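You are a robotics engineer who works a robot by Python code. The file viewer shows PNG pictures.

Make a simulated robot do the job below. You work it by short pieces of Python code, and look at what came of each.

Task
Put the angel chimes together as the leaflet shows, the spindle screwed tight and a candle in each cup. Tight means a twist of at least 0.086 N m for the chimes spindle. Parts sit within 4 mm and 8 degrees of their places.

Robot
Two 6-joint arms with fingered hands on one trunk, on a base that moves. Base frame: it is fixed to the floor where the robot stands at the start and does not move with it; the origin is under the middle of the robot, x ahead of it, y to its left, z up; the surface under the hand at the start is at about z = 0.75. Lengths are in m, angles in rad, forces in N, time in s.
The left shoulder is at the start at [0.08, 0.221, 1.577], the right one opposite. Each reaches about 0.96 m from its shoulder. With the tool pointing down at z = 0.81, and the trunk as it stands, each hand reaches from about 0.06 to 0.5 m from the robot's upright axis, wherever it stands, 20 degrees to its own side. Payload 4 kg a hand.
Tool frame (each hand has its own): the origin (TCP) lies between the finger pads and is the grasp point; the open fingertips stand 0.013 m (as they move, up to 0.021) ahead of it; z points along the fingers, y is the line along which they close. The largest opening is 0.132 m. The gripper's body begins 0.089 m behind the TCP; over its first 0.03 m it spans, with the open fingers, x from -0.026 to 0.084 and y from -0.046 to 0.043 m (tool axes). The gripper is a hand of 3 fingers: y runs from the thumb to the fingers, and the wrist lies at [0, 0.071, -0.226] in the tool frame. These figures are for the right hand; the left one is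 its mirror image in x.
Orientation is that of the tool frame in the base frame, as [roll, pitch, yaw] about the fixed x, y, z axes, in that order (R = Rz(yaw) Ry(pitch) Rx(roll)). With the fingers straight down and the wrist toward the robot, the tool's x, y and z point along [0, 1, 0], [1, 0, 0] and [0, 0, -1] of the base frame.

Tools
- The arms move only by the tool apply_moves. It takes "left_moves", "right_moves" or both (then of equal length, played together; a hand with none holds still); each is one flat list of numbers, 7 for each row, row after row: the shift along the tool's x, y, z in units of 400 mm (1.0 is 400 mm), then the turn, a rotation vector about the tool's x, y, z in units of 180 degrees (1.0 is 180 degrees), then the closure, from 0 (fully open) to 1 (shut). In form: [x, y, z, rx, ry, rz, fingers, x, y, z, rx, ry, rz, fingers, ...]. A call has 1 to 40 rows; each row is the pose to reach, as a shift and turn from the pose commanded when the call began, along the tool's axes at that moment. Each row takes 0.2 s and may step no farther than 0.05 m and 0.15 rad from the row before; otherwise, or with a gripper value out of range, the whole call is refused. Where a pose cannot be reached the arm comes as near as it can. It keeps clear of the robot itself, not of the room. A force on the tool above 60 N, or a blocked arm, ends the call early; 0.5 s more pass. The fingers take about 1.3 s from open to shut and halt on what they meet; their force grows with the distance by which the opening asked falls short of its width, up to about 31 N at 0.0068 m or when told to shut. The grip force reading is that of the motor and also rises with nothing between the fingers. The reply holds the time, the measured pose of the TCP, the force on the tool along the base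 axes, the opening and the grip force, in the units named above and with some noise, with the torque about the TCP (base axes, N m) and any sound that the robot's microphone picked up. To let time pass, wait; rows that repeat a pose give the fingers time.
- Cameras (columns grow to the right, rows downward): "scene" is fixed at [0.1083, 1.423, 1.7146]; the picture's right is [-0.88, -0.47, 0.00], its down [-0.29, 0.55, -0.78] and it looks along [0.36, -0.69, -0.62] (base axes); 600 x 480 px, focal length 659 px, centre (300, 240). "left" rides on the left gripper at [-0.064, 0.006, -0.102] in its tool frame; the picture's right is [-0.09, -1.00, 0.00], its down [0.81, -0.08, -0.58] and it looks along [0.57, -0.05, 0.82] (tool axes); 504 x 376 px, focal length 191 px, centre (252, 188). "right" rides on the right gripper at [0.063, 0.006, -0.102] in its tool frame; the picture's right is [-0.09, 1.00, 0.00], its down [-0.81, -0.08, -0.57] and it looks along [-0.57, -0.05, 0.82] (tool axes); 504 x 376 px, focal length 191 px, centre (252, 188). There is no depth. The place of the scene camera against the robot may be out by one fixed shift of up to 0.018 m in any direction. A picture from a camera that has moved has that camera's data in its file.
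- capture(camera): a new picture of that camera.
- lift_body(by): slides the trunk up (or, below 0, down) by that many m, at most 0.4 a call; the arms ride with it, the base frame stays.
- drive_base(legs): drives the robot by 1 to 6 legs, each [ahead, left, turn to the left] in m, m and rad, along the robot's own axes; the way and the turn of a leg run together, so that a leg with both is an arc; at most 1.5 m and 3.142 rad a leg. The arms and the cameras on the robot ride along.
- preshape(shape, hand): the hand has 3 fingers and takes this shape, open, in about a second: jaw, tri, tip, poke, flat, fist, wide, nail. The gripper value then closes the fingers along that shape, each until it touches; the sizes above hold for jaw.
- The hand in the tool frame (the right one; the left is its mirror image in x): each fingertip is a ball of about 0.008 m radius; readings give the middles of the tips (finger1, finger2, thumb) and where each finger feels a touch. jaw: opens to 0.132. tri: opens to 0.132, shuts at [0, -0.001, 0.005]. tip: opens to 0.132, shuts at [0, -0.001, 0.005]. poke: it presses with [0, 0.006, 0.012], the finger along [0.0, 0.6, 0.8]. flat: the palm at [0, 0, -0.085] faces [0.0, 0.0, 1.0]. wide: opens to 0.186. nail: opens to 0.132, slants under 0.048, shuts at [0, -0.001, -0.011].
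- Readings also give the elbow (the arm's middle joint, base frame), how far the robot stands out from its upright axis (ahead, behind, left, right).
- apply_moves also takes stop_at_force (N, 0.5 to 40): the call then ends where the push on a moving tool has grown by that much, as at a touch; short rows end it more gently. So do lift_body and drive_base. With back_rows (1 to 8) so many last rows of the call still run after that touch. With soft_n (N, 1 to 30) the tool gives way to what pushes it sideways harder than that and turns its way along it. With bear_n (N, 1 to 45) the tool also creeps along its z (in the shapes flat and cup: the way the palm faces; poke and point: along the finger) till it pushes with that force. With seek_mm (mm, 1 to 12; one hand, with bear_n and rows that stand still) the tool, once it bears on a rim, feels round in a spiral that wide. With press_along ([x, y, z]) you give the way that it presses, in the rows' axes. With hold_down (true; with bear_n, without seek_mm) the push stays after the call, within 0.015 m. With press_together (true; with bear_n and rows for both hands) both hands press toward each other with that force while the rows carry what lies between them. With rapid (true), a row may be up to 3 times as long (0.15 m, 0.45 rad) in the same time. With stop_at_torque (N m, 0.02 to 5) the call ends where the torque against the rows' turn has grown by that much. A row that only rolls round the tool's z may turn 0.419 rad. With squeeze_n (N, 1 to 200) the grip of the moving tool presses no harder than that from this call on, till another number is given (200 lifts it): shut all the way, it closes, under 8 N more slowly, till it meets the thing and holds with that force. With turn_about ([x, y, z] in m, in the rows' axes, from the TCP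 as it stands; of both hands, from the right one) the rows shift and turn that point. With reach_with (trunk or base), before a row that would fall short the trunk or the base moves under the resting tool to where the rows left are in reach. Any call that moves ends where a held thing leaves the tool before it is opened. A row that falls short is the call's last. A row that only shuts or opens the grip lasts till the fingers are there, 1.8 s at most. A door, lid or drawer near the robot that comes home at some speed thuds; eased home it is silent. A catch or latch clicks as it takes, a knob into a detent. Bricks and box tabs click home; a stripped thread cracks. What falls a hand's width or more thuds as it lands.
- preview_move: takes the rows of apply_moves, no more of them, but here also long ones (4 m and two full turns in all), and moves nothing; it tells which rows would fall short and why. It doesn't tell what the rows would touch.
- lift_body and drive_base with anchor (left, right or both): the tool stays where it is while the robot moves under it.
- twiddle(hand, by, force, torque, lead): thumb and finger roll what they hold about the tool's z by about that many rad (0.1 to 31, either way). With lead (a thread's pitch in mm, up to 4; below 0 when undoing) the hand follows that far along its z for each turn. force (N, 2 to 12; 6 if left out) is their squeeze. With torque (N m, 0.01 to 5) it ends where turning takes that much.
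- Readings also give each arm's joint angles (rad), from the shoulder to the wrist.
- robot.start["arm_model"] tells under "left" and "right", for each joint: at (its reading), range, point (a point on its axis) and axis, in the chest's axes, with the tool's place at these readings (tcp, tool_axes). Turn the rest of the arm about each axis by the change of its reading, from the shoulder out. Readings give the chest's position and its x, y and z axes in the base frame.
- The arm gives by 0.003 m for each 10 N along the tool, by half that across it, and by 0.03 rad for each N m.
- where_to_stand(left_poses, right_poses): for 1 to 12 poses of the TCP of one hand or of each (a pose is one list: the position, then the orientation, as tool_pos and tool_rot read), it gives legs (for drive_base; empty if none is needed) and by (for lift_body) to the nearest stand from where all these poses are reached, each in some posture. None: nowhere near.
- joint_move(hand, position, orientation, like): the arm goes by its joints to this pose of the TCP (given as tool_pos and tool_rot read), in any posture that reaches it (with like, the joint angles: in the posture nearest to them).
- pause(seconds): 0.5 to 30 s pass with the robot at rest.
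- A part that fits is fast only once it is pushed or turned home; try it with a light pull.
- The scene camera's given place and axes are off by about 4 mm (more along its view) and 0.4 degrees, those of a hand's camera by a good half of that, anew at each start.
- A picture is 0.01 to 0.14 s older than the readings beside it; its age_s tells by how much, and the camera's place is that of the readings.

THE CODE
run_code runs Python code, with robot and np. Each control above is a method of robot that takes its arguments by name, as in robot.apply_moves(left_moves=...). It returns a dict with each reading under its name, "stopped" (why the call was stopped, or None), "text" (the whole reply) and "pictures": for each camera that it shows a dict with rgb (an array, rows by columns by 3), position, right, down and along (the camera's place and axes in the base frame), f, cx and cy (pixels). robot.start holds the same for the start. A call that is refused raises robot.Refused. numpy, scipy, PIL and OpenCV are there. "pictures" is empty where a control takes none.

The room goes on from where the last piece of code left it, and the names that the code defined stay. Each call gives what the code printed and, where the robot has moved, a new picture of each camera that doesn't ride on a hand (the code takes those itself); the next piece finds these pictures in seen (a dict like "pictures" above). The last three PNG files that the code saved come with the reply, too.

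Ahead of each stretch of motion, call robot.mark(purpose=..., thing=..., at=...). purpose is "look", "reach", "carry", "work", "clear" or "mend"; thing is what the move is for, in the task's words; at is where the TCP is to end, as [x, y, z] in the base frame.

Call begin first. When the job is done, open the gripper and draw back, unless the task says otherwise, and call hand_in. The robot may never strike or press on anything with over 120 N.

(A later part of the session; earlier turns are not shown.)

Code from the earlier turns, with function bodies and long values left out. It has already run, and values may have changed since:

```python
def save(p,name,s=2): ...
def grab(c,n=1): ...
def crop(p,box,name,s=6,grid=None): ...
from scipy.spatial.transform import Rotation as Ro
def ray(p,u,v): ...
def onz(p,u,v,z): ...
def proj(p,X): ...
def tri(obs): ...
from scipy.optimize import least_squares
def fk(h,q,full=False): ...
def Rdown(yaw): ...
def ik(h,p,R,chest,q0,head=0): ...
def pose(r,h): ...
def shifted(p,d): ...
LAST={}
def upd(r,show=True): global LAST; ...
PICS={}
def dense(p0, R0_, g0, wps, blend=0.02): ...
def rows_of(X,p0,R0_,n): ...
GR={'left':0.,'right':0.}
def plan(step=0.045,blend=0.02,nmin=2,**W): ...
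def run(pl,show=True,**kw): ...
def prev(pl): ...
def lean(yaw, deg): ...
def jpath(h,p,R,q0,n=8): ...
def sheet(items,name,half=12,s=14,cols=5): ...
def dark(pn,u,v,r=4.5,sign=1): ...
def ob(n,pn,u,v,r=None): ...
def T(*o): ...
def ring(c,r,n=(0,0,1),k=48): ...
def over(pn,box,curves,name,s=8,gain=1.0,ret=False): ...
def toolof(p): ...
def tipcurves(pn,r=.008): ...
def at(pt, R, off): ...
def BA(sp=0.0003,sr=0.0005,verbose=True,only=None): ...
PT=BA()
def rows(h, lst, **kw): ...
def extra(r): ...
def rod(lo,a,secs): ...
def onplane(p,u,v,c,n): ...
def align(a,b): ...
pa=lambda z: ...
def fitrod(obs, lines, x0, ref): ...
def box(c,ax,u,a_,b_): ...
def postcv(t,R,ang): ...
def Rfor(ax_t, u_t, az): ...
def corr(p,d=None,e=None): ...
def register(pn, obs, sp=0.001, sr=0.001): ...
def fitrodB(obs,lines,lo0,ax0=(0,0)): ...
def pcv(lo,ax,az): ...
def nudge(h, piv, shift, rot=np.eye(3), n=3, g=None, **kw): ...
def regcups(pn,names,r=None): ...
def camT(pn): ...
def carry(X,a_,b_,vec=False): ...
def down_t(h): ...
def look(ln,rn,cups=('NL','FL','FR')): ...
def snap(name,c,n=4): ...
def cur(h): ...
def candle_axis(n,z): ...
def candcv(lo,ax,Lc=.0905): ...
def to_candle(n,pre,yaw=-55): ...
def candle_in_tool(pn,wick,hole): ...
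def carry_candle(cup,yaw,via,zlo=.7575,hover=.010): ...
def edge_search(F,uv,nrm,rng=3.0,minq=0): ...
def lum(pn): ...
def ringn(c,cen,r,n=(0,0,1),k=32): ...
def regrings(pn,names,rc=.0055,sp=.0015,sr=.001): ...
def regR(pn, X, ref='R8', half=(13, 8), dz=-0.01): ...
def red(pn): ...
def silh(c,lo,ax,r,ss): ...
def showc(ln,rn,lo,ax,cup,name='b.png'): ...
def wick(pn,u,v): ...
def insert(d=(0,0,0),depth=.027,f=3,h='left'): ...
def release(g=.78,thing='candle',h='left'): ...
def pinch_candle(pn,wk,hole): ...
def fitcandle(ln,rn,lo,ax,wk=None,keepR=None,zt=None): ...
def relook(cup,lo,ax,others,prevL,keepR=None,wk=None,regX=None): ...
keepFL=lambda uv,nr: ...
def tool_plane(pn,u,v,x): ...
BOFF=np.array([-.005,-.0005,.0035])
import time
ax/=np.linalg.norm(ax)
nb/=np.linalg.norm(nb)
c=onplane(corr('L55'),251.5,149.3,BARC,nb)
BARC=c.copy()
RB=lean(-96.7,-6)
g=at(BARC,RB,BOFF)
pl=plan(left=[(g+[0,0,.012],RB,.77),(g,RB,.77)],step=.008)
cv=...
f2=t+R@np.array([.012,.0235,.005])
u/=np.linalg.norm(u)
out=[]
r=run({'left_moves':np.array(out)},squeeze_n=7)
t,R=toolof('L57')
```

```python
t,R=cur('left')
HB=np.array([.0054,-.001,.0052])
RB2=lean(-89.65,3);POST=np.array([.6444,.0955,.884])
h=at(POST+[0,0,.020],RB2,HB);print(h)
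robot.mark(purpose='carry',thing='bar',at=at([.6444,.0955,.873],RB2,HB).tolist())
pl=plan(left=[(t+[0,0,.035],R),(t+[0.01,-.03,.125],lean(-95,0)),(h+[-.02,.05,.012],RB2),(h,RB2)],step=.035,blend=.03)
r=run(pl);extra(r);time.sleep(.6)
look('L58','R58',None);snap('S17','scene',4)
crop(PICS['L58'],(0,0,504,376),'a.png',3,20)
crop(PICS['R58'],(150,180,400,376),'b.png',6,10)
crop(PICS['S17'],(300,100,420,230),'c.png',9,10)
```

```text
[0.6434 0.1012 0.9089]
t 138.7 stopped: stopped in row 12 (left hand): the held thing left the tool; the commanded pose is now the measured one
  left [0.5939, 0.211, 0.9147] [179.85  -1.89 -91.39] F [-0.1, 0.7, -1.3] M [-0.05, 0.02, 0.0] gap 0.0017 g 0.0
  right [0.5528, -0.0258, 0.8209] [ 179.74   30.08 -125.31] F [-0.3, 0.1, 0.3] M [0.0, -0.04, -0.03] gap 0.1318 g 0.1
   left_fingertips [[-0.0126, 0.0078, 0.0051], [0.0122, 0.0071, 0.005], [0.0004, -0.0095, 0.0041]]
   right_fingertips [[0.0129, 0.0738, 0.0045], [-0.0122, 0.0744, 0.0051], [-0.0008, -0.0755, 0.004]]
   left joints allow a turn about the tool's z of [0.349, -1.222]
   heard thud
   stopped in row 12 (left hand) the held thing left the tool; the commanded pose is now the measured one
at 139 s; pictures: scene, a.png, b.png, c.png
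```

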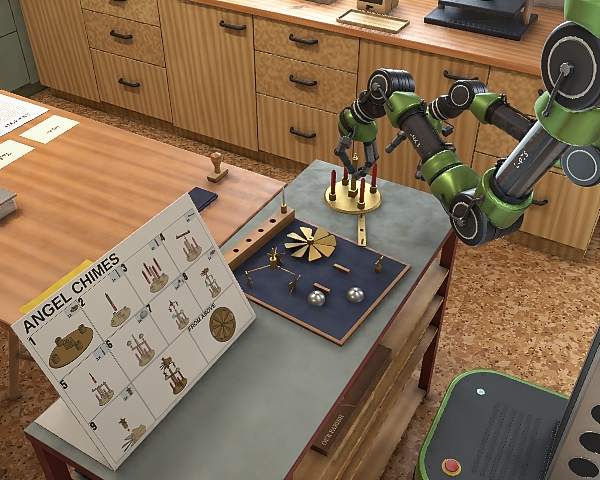

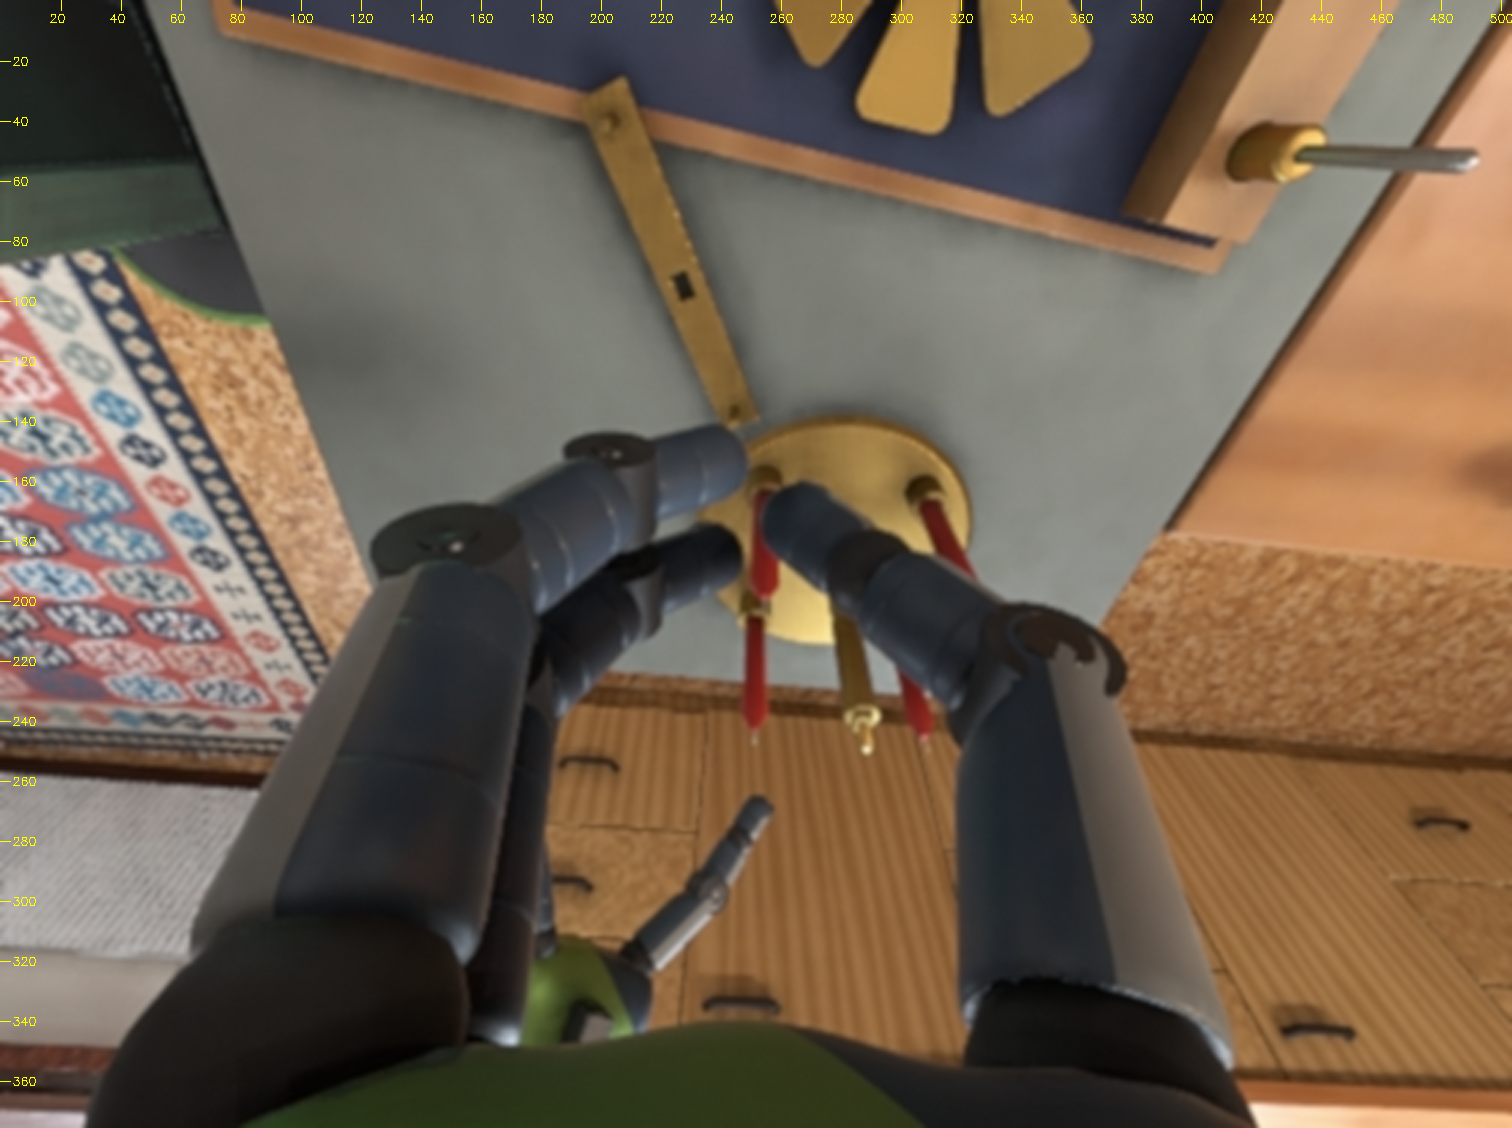

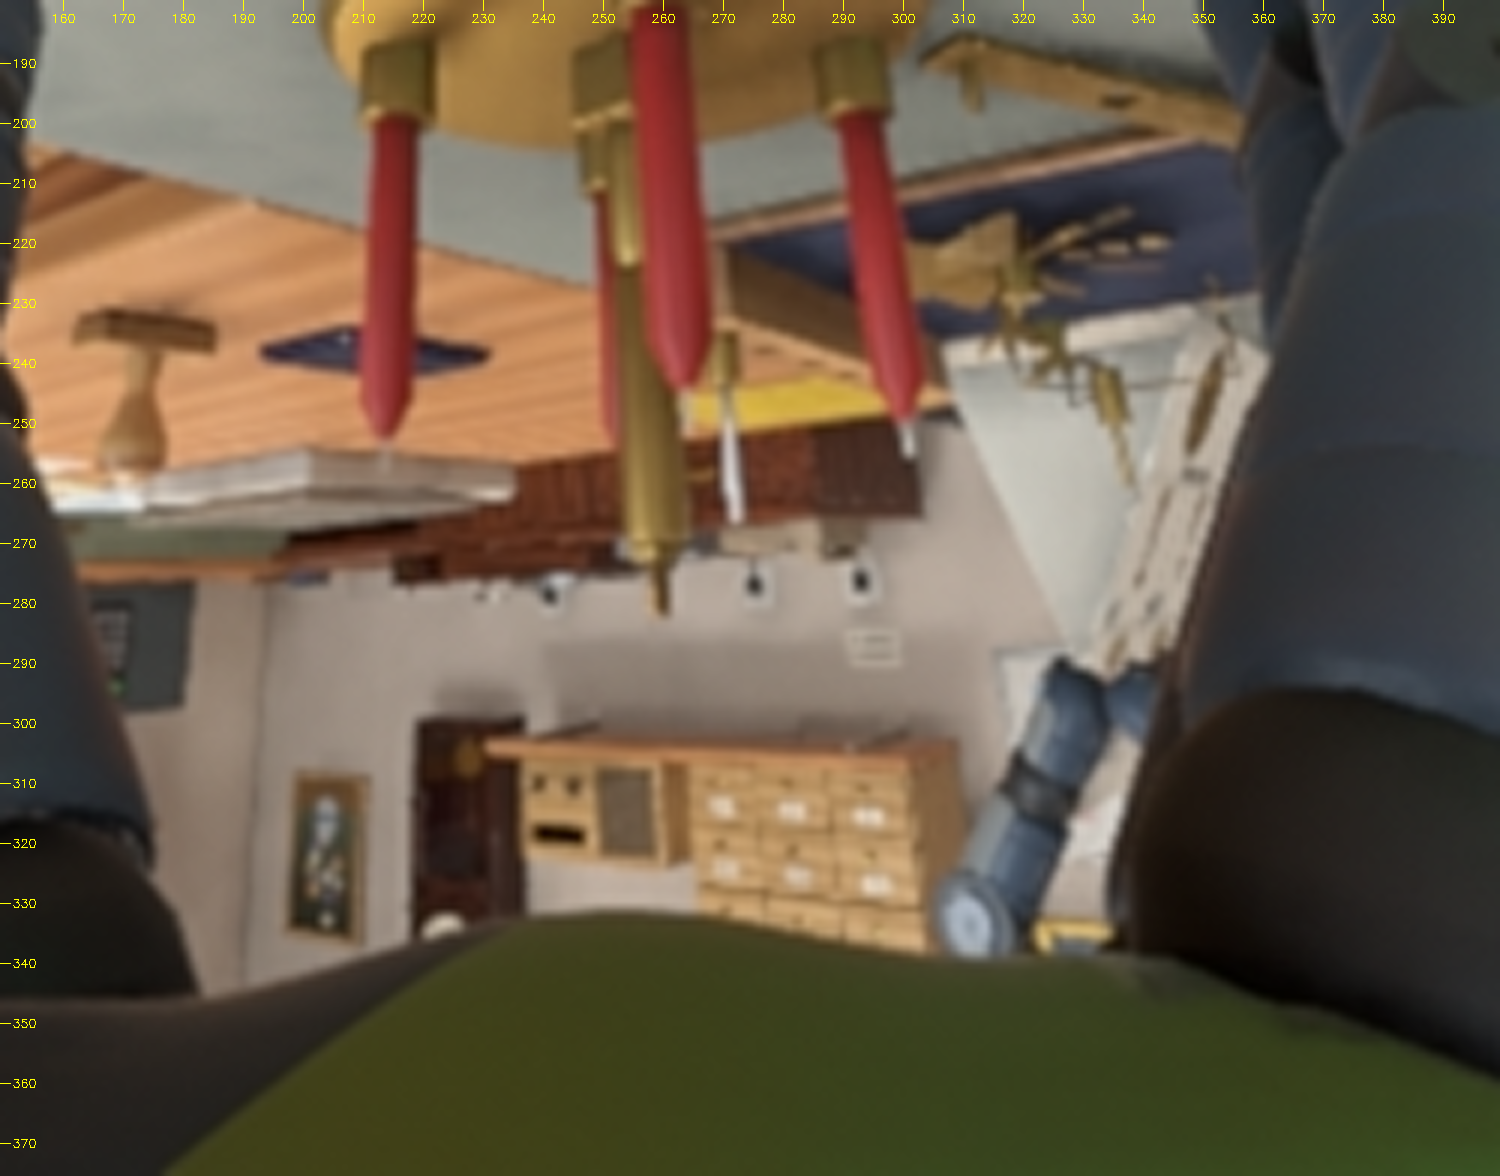

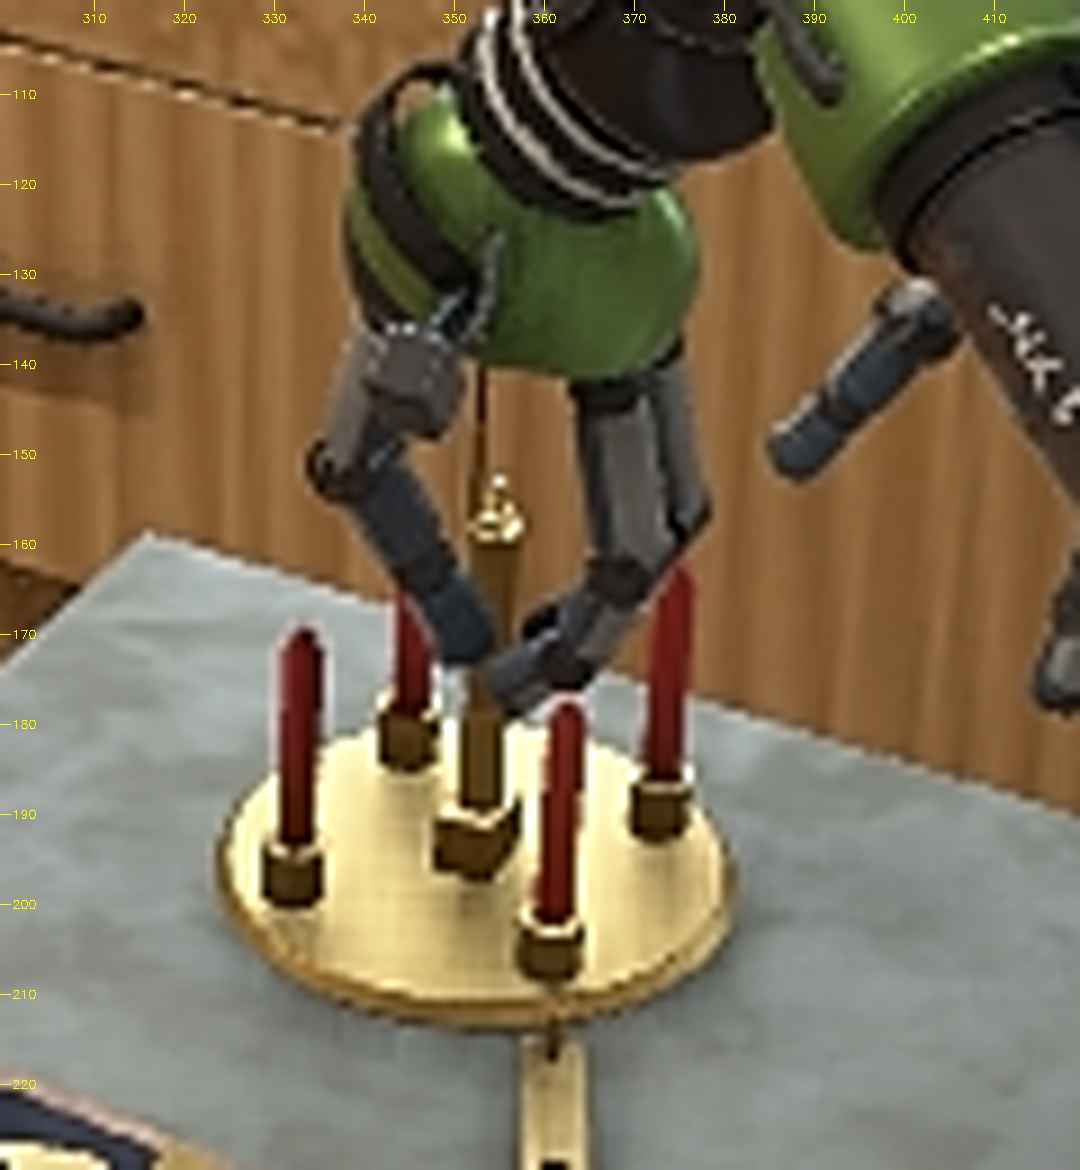

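```python
GR['left']=1.0
crop(PICS['L58'],(180,15,270,155),'a.png',9,10)
crop(PICS['S17'],(335,195,395,260),'b.png',16,5)
crop(PICS['R58'],(290,175,370,215),'c.png',16,5)
print(LAST['left_fingertips'],toolof('L58')[0])
```

```text
[[-0.0126, 0.0078, 0.0051], [0.0122, 0.0071, 0.005], [0.0004, -0.0095, 0.0041]] [0.5936 0.2083 0.9143]
at 139 s; pictures: a.png, b.png, c.png
```

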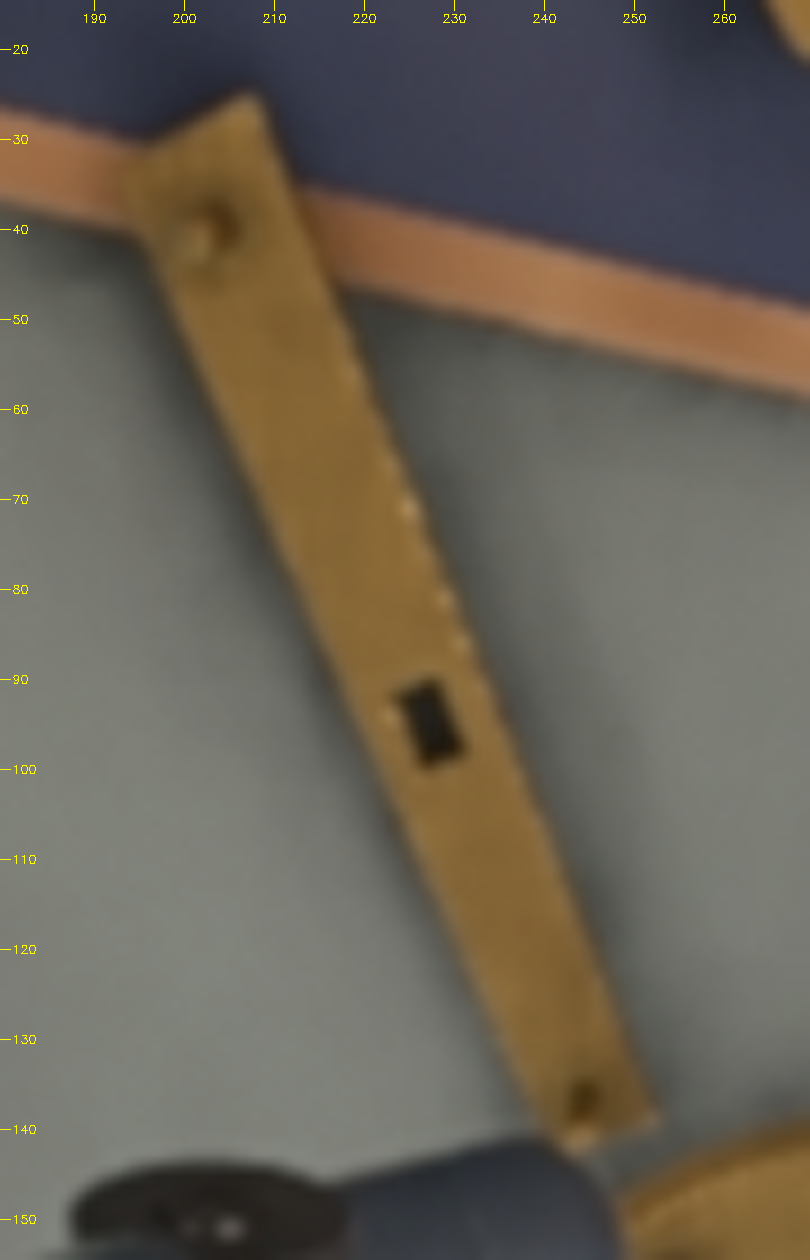

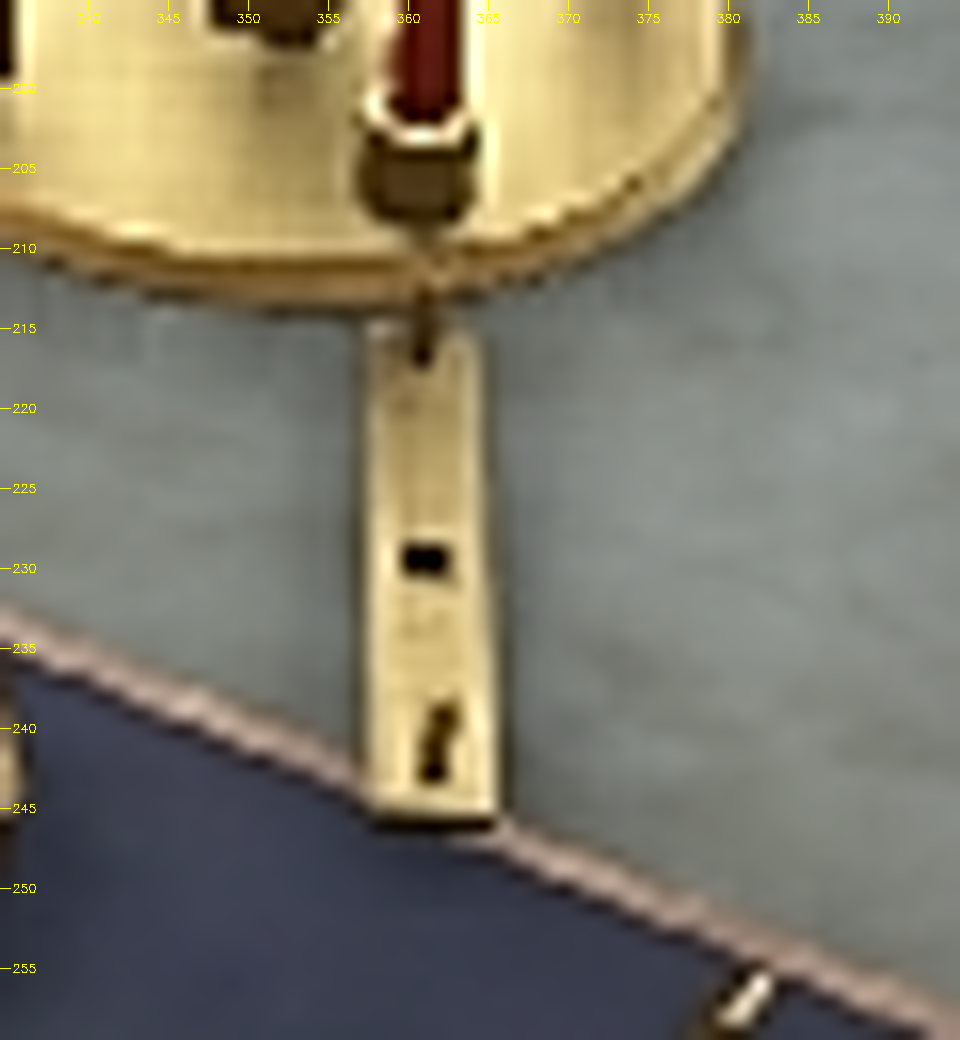

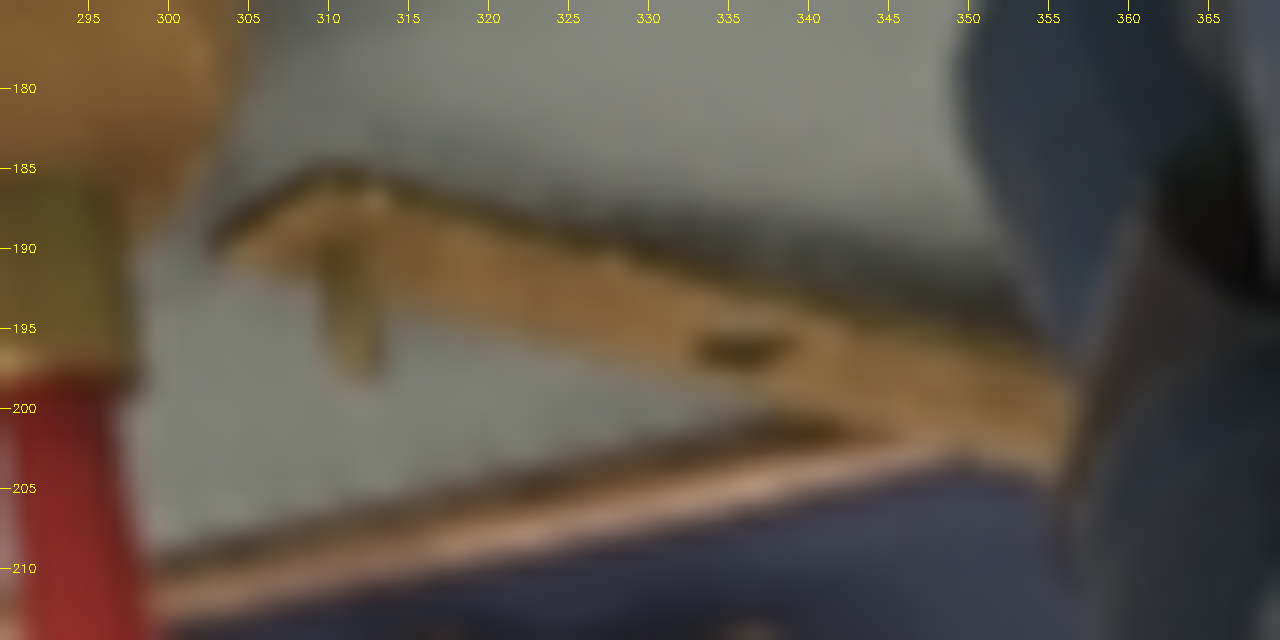

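```python
def barframe(x):
    Rb=Ro.from_euler('xyz',[x[3],-x[4],x[5]]).as_matrix();return x[:3],Rb
def fitbar(obs,x0,wroll=0):
    def f(x):
        c,Rb=barframe(x);e=[]
        for pn,P_,u,v in obs: e+=list((proj(corr(pn),c+Rb@np.array(P_))-[u,v])*(.6 if PICS[pn]['cam']=='scene' else 1))
        return np.r_[e,x[3]*wroll]
    s=least_squares(f,x0,x_scale=[1e-3]*3+[1e-2]*3);print(s.fun.round(1));print(s.x[:3],np.degrees(s.x[3:]));return barframe(s.x)
def barcv(c,Rb):
    a,n=Rb[:,0],Rb[:,2]
    return [box(c,n,a,.132,.0185),box(c,n,a,.0093,.0067),np.array([c+a*.0565,c+a*.0565+n*.016]),np.array([c-a*.0565,c-a*.0565+n*.016])]
snap('L59','left',4);snap('R59','right',4);regR('R59',PT['FR'])
obs=[('L59',(0,0,0),227.5,95),('L59',(.066,-.00925,0),207.8,24.8),('L59',(.066,.00925,0),193,33),('L59',(-.066,-.00925,0),253,139.5),('L59',(.0565,0,.016),201.8,41.3),('L59',(-.0565,0,0),244.3,135.8),
('S17',(0,0,0),361.1,229.4),('S17',(.0565,0,0),361.5,243),('S17',(-.0565,0,0),360.9,217),
('R59',(0,0,0),335.8,196.3),('R59',(-.0565,0,.016),312,198),('R59',(-.066,-.00925,0),303.3,190.7),('R59',(-.066,.00925,0),310,186)]
bc,Rb=fitbar(obs,np.r_[.57,.22,.76,0,.08,np.radians(115)],50)
over('L59',(180,15,270,155),barcv(bc,Rb),'a.png',7);over('R59',(290,175,370,215),barcv(bc,Rb),'c.png',14)
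print(toolof('L59')[0],cur('left')[0])
```

```text
R59 shift [ 0.03 -0.55]
[ 0.3  0.1  0.6 -0.1 -0.8 -0.   0.4  0.1  0.2 -0.1  0.5  0.1  0.3 -0.1  0.2 -0.2  0.2 -0.3  1.  -0.5  0.5  0.5 -0.7 -0.3  0.4 -0.3 -0.1]
[0.5635 0.2203 0.7596] [ -0.1151   3.274  114.0485]
[0.5936 0.2083 0.9143] [0.5937 0.2097 0.9145]
at 139 s; pictures: a.png, c.png
```

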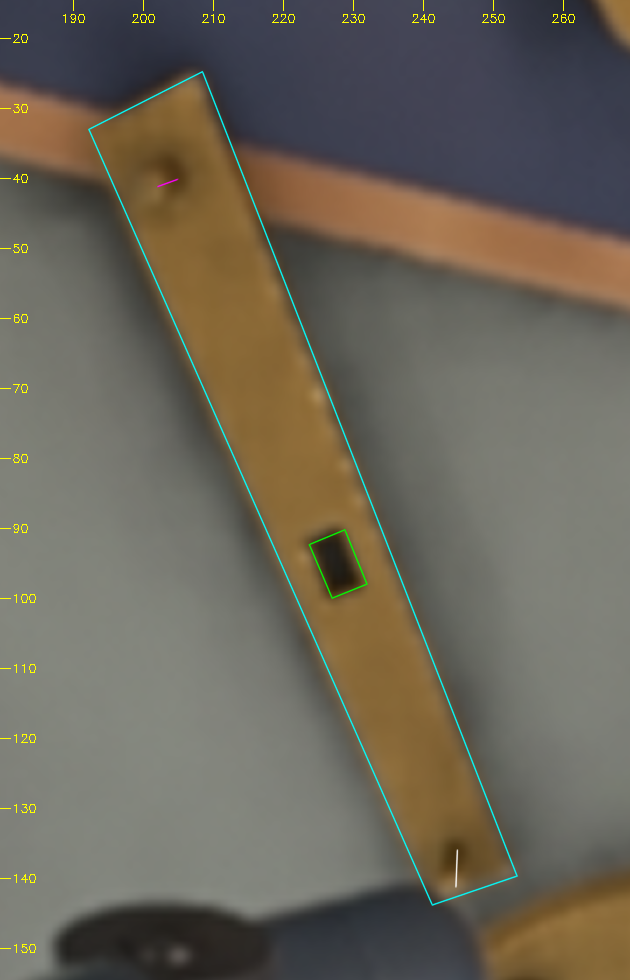

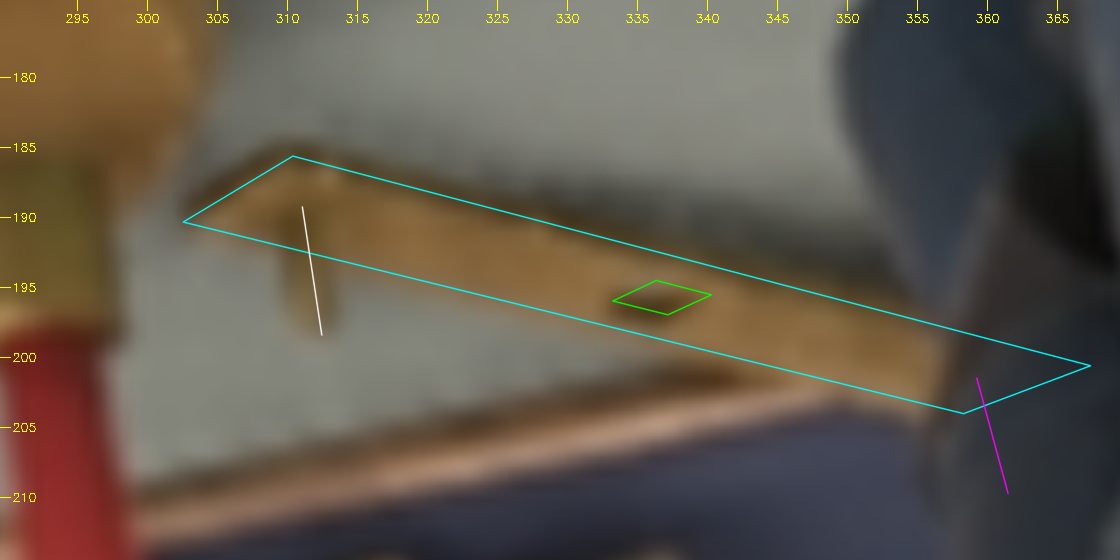

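```python
RB=lean(-66,-2.5)
g=at(bc,RB,[0,-.0008,.003]);print(g)
robot.mark(purpose='mend',thing='bar',at=g.tolist())
r=upd(robot.preshape(shape='nail',hand='left'));GR['left']=0;extra(r)
t,R=cur('left')
pl=plan(left=[(g+[0,0,.06],RB,.77),(g+[0,0,.022],RB,.77)],step=.03)
r=run(pl);extra(r);time.sleep(.6)
snap('L60','left',4);snap('R60','right',4);regR('R60',PT['FR']);snap('S18','scene',3)
over('L60',(150,20,360,260),barcv(bc,Rb)+tipcurves('L60'),'a.png',5);over('R60',(290,175,380,255),barcv(bc,Rb),'c.png',12)
crop(PICS['S18'],(325,175,405,255),'b.png',12,10)
```

```text
[0.5628 0.2199 0.7626]
t 139.6 stopped: None
  left [0.5943, 0.2094, 0.9133] [179.62  -1.83 -91.39] F [0.6, 0.1, 0.7] M [0.02, 0.04, 0.0] gap 0.1311 g 0.1
  right [0.5534, -0.0259, 0.8205] [ 179.62   30.08 -125.36] F [-0.4, -0.5, 0.0] M [-0.01, 0.0, 0.0] gap 0.1318 g 0.1
   left_fingertips [[-0.0119, 0.0697, 0.0068], [0.0116, 0.0694, 0.007], [0.0, -0.0692, 0.0056]]
   right_fingertips [[0.0129, 0.0738, 0.0045], [-0.0122, 0.0744, 0.0051], [-0.0008, -0.0755, 0.004]]
t 142.0 stopped: None
  left [0.5646, 0.22, 0.7826] [179.91   2.41 -65.95] F [-0.4, 0.0, 0.7] M [-0.01, 0.0, 0.01] gap 0.034 g 1.4
  right [0.5534, -0.0259, 0.8206] [ 179.62   30.08 -125.36] F [0.5, -0.5, -0.3] M [-0.01, 0.0, -0.01] gap 0.1318 g 0.1
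   left_fingertips [[-0.0118, 0.0247, -0.0113], [0.0116, 0.0244, -0.0106], [-0.0001, -0.0249, -0.0122]]
   right_fingertips [[0.0129, 0.0738, 0.0045], [-0.0122, 0.0744, 0.0051], [-0.0008, -0.0755, 0.004]]
   left joints allow a turn about the tool's z of [0.873, -1.222]
R60 shift [ 0.07 -0.28]
at 142 s; pictures: scene, a.png, c.png, b.png
```

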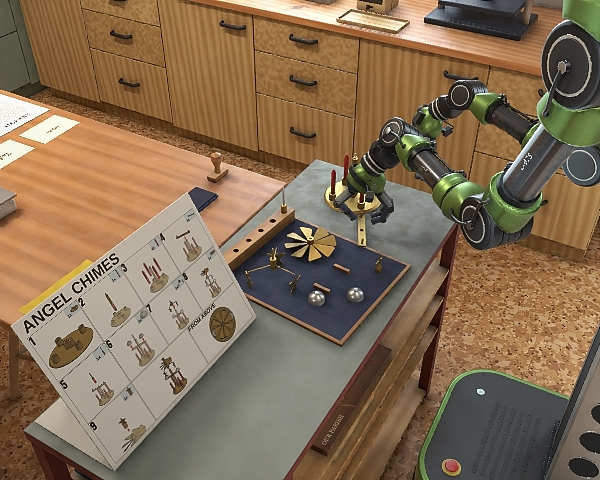

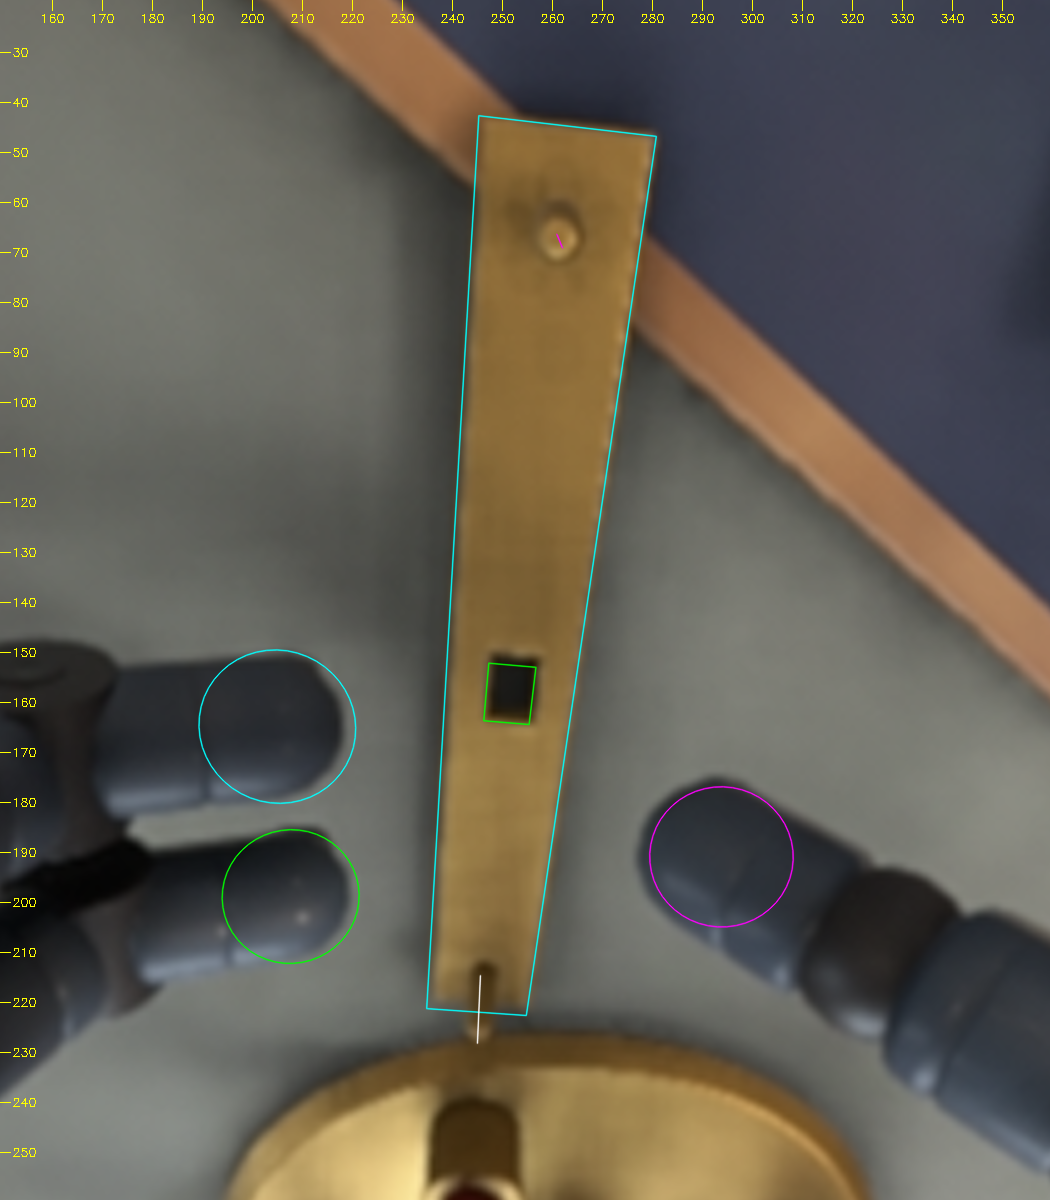

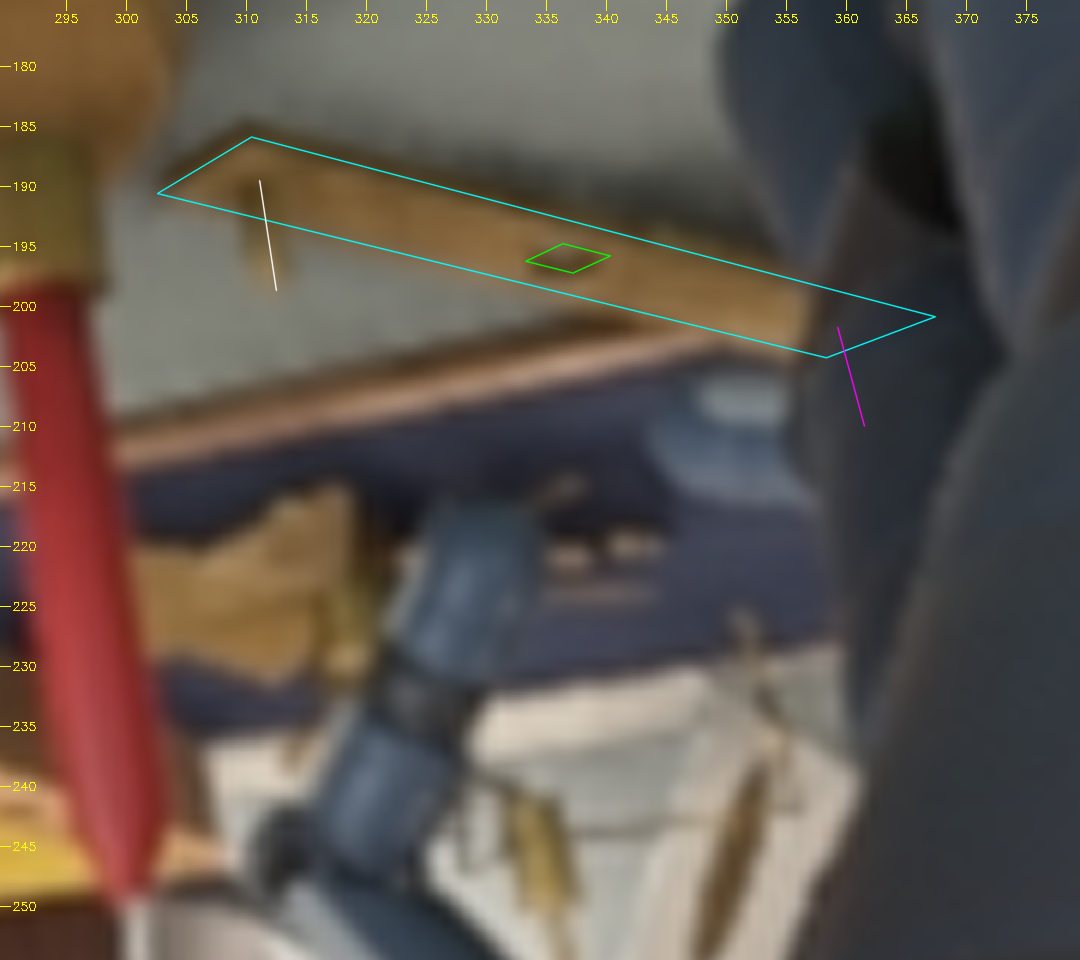

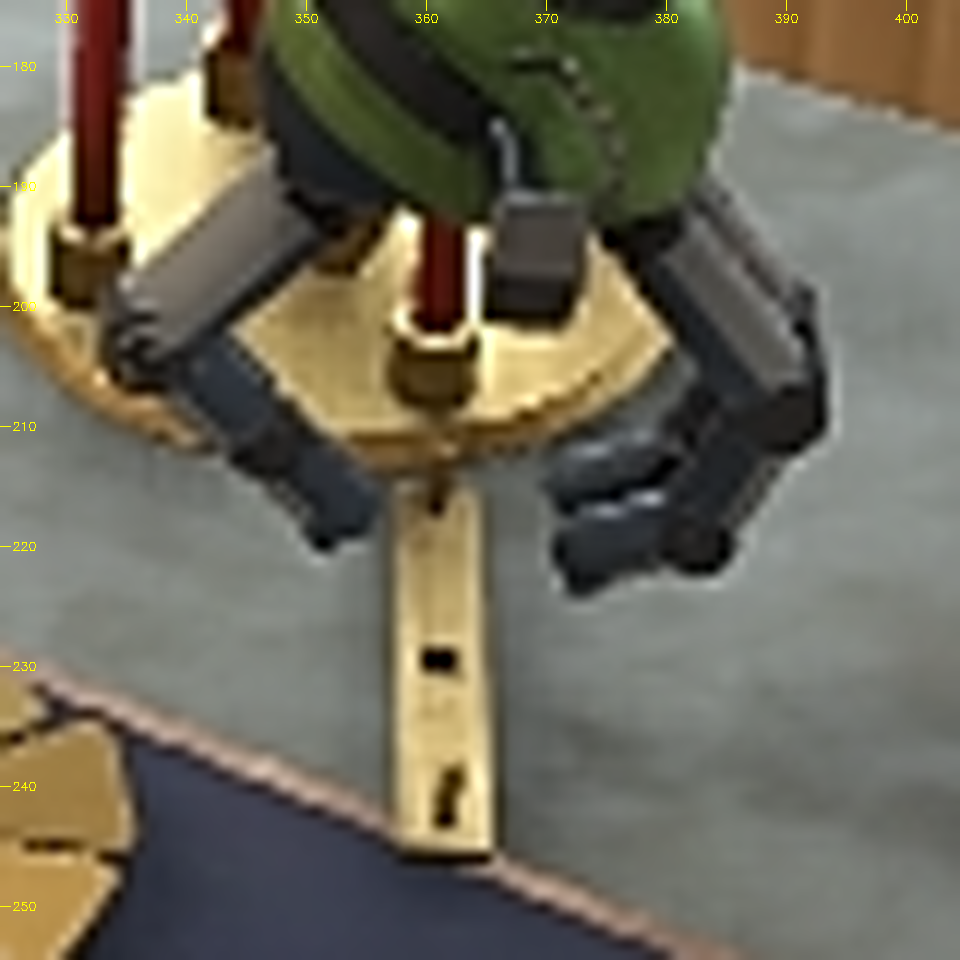

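```python
t,R=toolof('L60');b2=onz(corr('L60'),252.0,157.0,bc[2]);print(b2,R.T@(b2-t))
g=at(b2,R,[0,-.0003,-.009]);d=g-t;print(d)
robot.mark(purpose='mend',thing='bar',at=g.tolist())
zs=[.006,.012,.018,.023,.027,.030,.033,.036]
r=rows('left',[([d[0]*min(1,z/.018),d[1]*min(1,z/.018),-z],.77) for z in zs],stop_at_force=2.5);extra(r)
snap('L61','left',3)
t,R=toolof('L61');print(t,R.T@(b2-t))
over('L61',(150,20,360,260),barcv(b2,Rb)+tipcurves('L61'),'a.png',5)
```

```text
[0.5633 0.2215 0.7596] [-0.0009 -0.0011  0.0246]
[-0.0003  0.0024 -0.0336]
t 144.2 stopped: None
  left [0.5622, 0.2228, 0.7492] [179.97   2.41 -65.95] F [1.0, 0.9, 2.6] M [0.02, -0.06, -0.02] gap 0.0315 g 0.1
  right [0.5534, -0.0258, 0.8207] [ 179.62   30.08 -125.36] F [-0.8, -0.4, 0.0] M [0.02, -0.01, 0.0] gap 0.1318 g 0.1
   left_fingertips [[-0.0122, 0.0233, -0.011], [0.0122, 0.0242, -0.0112], [-0.0003, -0.0248, -0.0124]]
   left_touch [None, None, [0.0048, -0.0238, -0.0022]]
   right_fingertips [[0.0129, 0.0738, 0.0045], [-0.0122, 0.0744, 0.0051], [-0.0008, -0.0755, 0.004]]
   left joints allow a turn about the tool's z of [0.873, -5.061]
[0.5614 0.2222 0.7493] [ 0.001  -0.0015 -0.0103]
at 144 s; pictures: scene, a.png
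```

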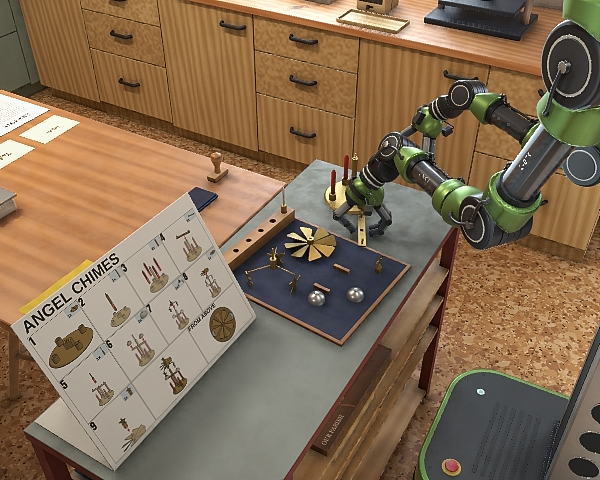

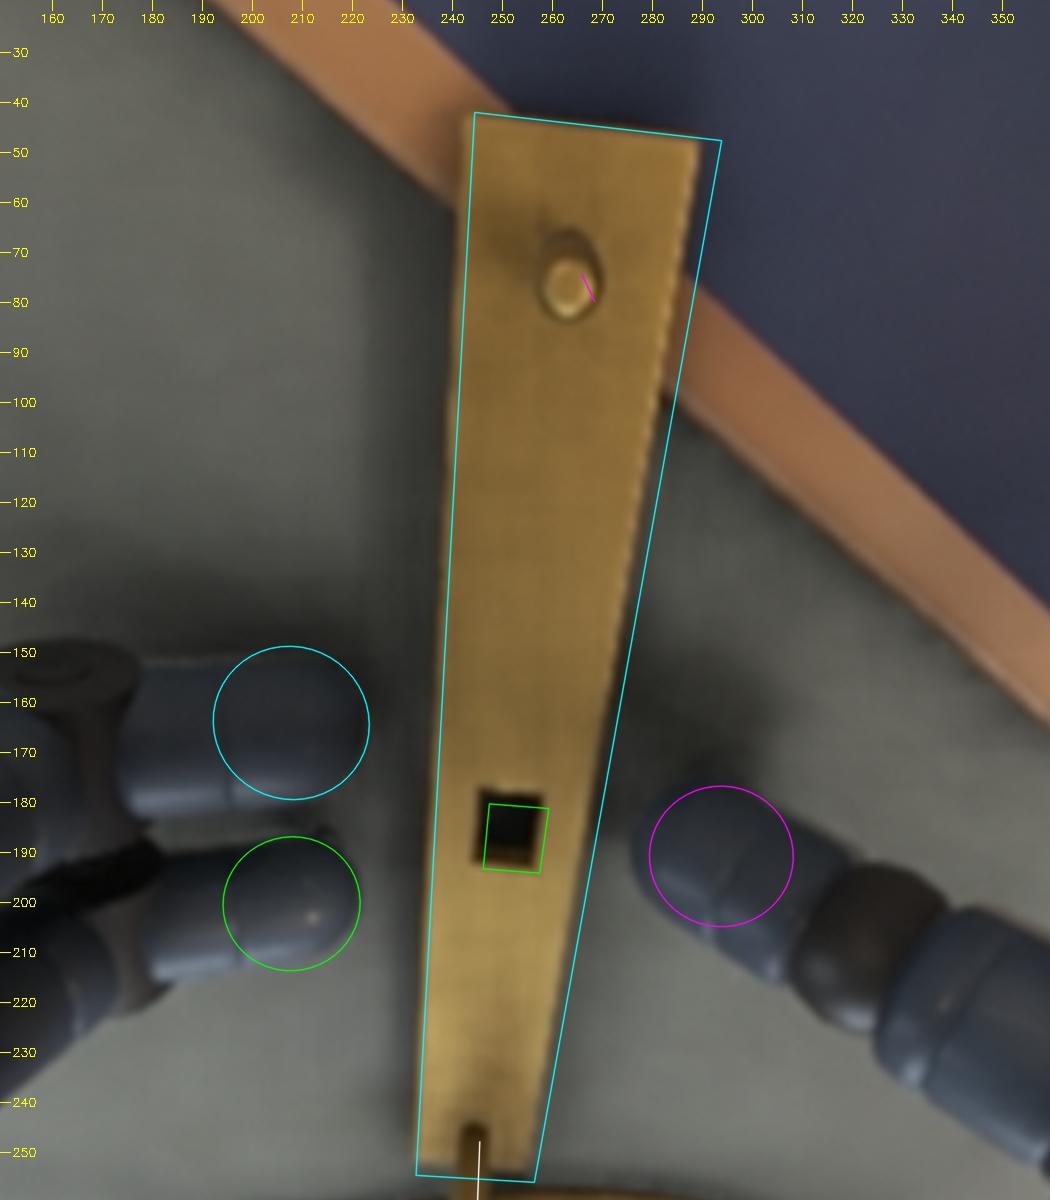

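```python
robot.mark(purpose='mend',thing='bar',at=cur('left')[0].tolist())
r=rows('left',[([0,0,0],1.0)],squeeze_n=5,bear_n=3);extra(r);time.sleep(.4)
snap('L62','left',3);snap('R62','right',3);regR('R62',PT['FR']);snap('S19','scene',3)
t,R=toolof('L62');print(t,R.T@(b2-t))
over('L62',(150,20,360,260),barcv(b2,Rb)+tipcurves('L62'),'a.png',5);over('R62',(290,170,380,230),barcv(bc,Rb),'c.png',12)
crop(PICS['S19'],(335,195,395,255),'b.png',14,10)
```

```text
t 145.6 stopped: None
  left [0.5624, 0.2229, 0.7487] [179.91   2.41 -65.95] F [0.0, -1.0, 1.4] M [0.04, -0.02, -0.01] gap 0.0154 g 4.8
  right [0.5535, -0.0259, 0.8205] [ 179.62   30.08 -125.36] F [0.1, -0.1, -0.2] M [-0.03, -0.02, -0.03] gap 0.1318 g 0.0
   left_fingertips [[-0.0117, 0.0144, -0.0114], [0.0123, 0.014, -0.0109], [-0.0005, -0.0169, -0.0132]]
   left_touch [[-0.0115, 0.0073, -0.0097], [0.0115, 0.0086, -0.0093], [0.0007, -0.0109, -0.0092]]
   right_fingertips [[0.0129, 0.0738, 0.0045], [-0.0122, 0.0744, 0.0051], [-0.0008, -0.0755, 0.004]]
   left joints allow a turn about the tool's z of [0.873, -5.061]
R62 shift [ 0.06 -0.21]
[0.5617 0.2223 0.7488] [ 0.0009 -0.0011 -0.0109]
at 146 s; pictures: scene, a.png, c.png, b.png
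```

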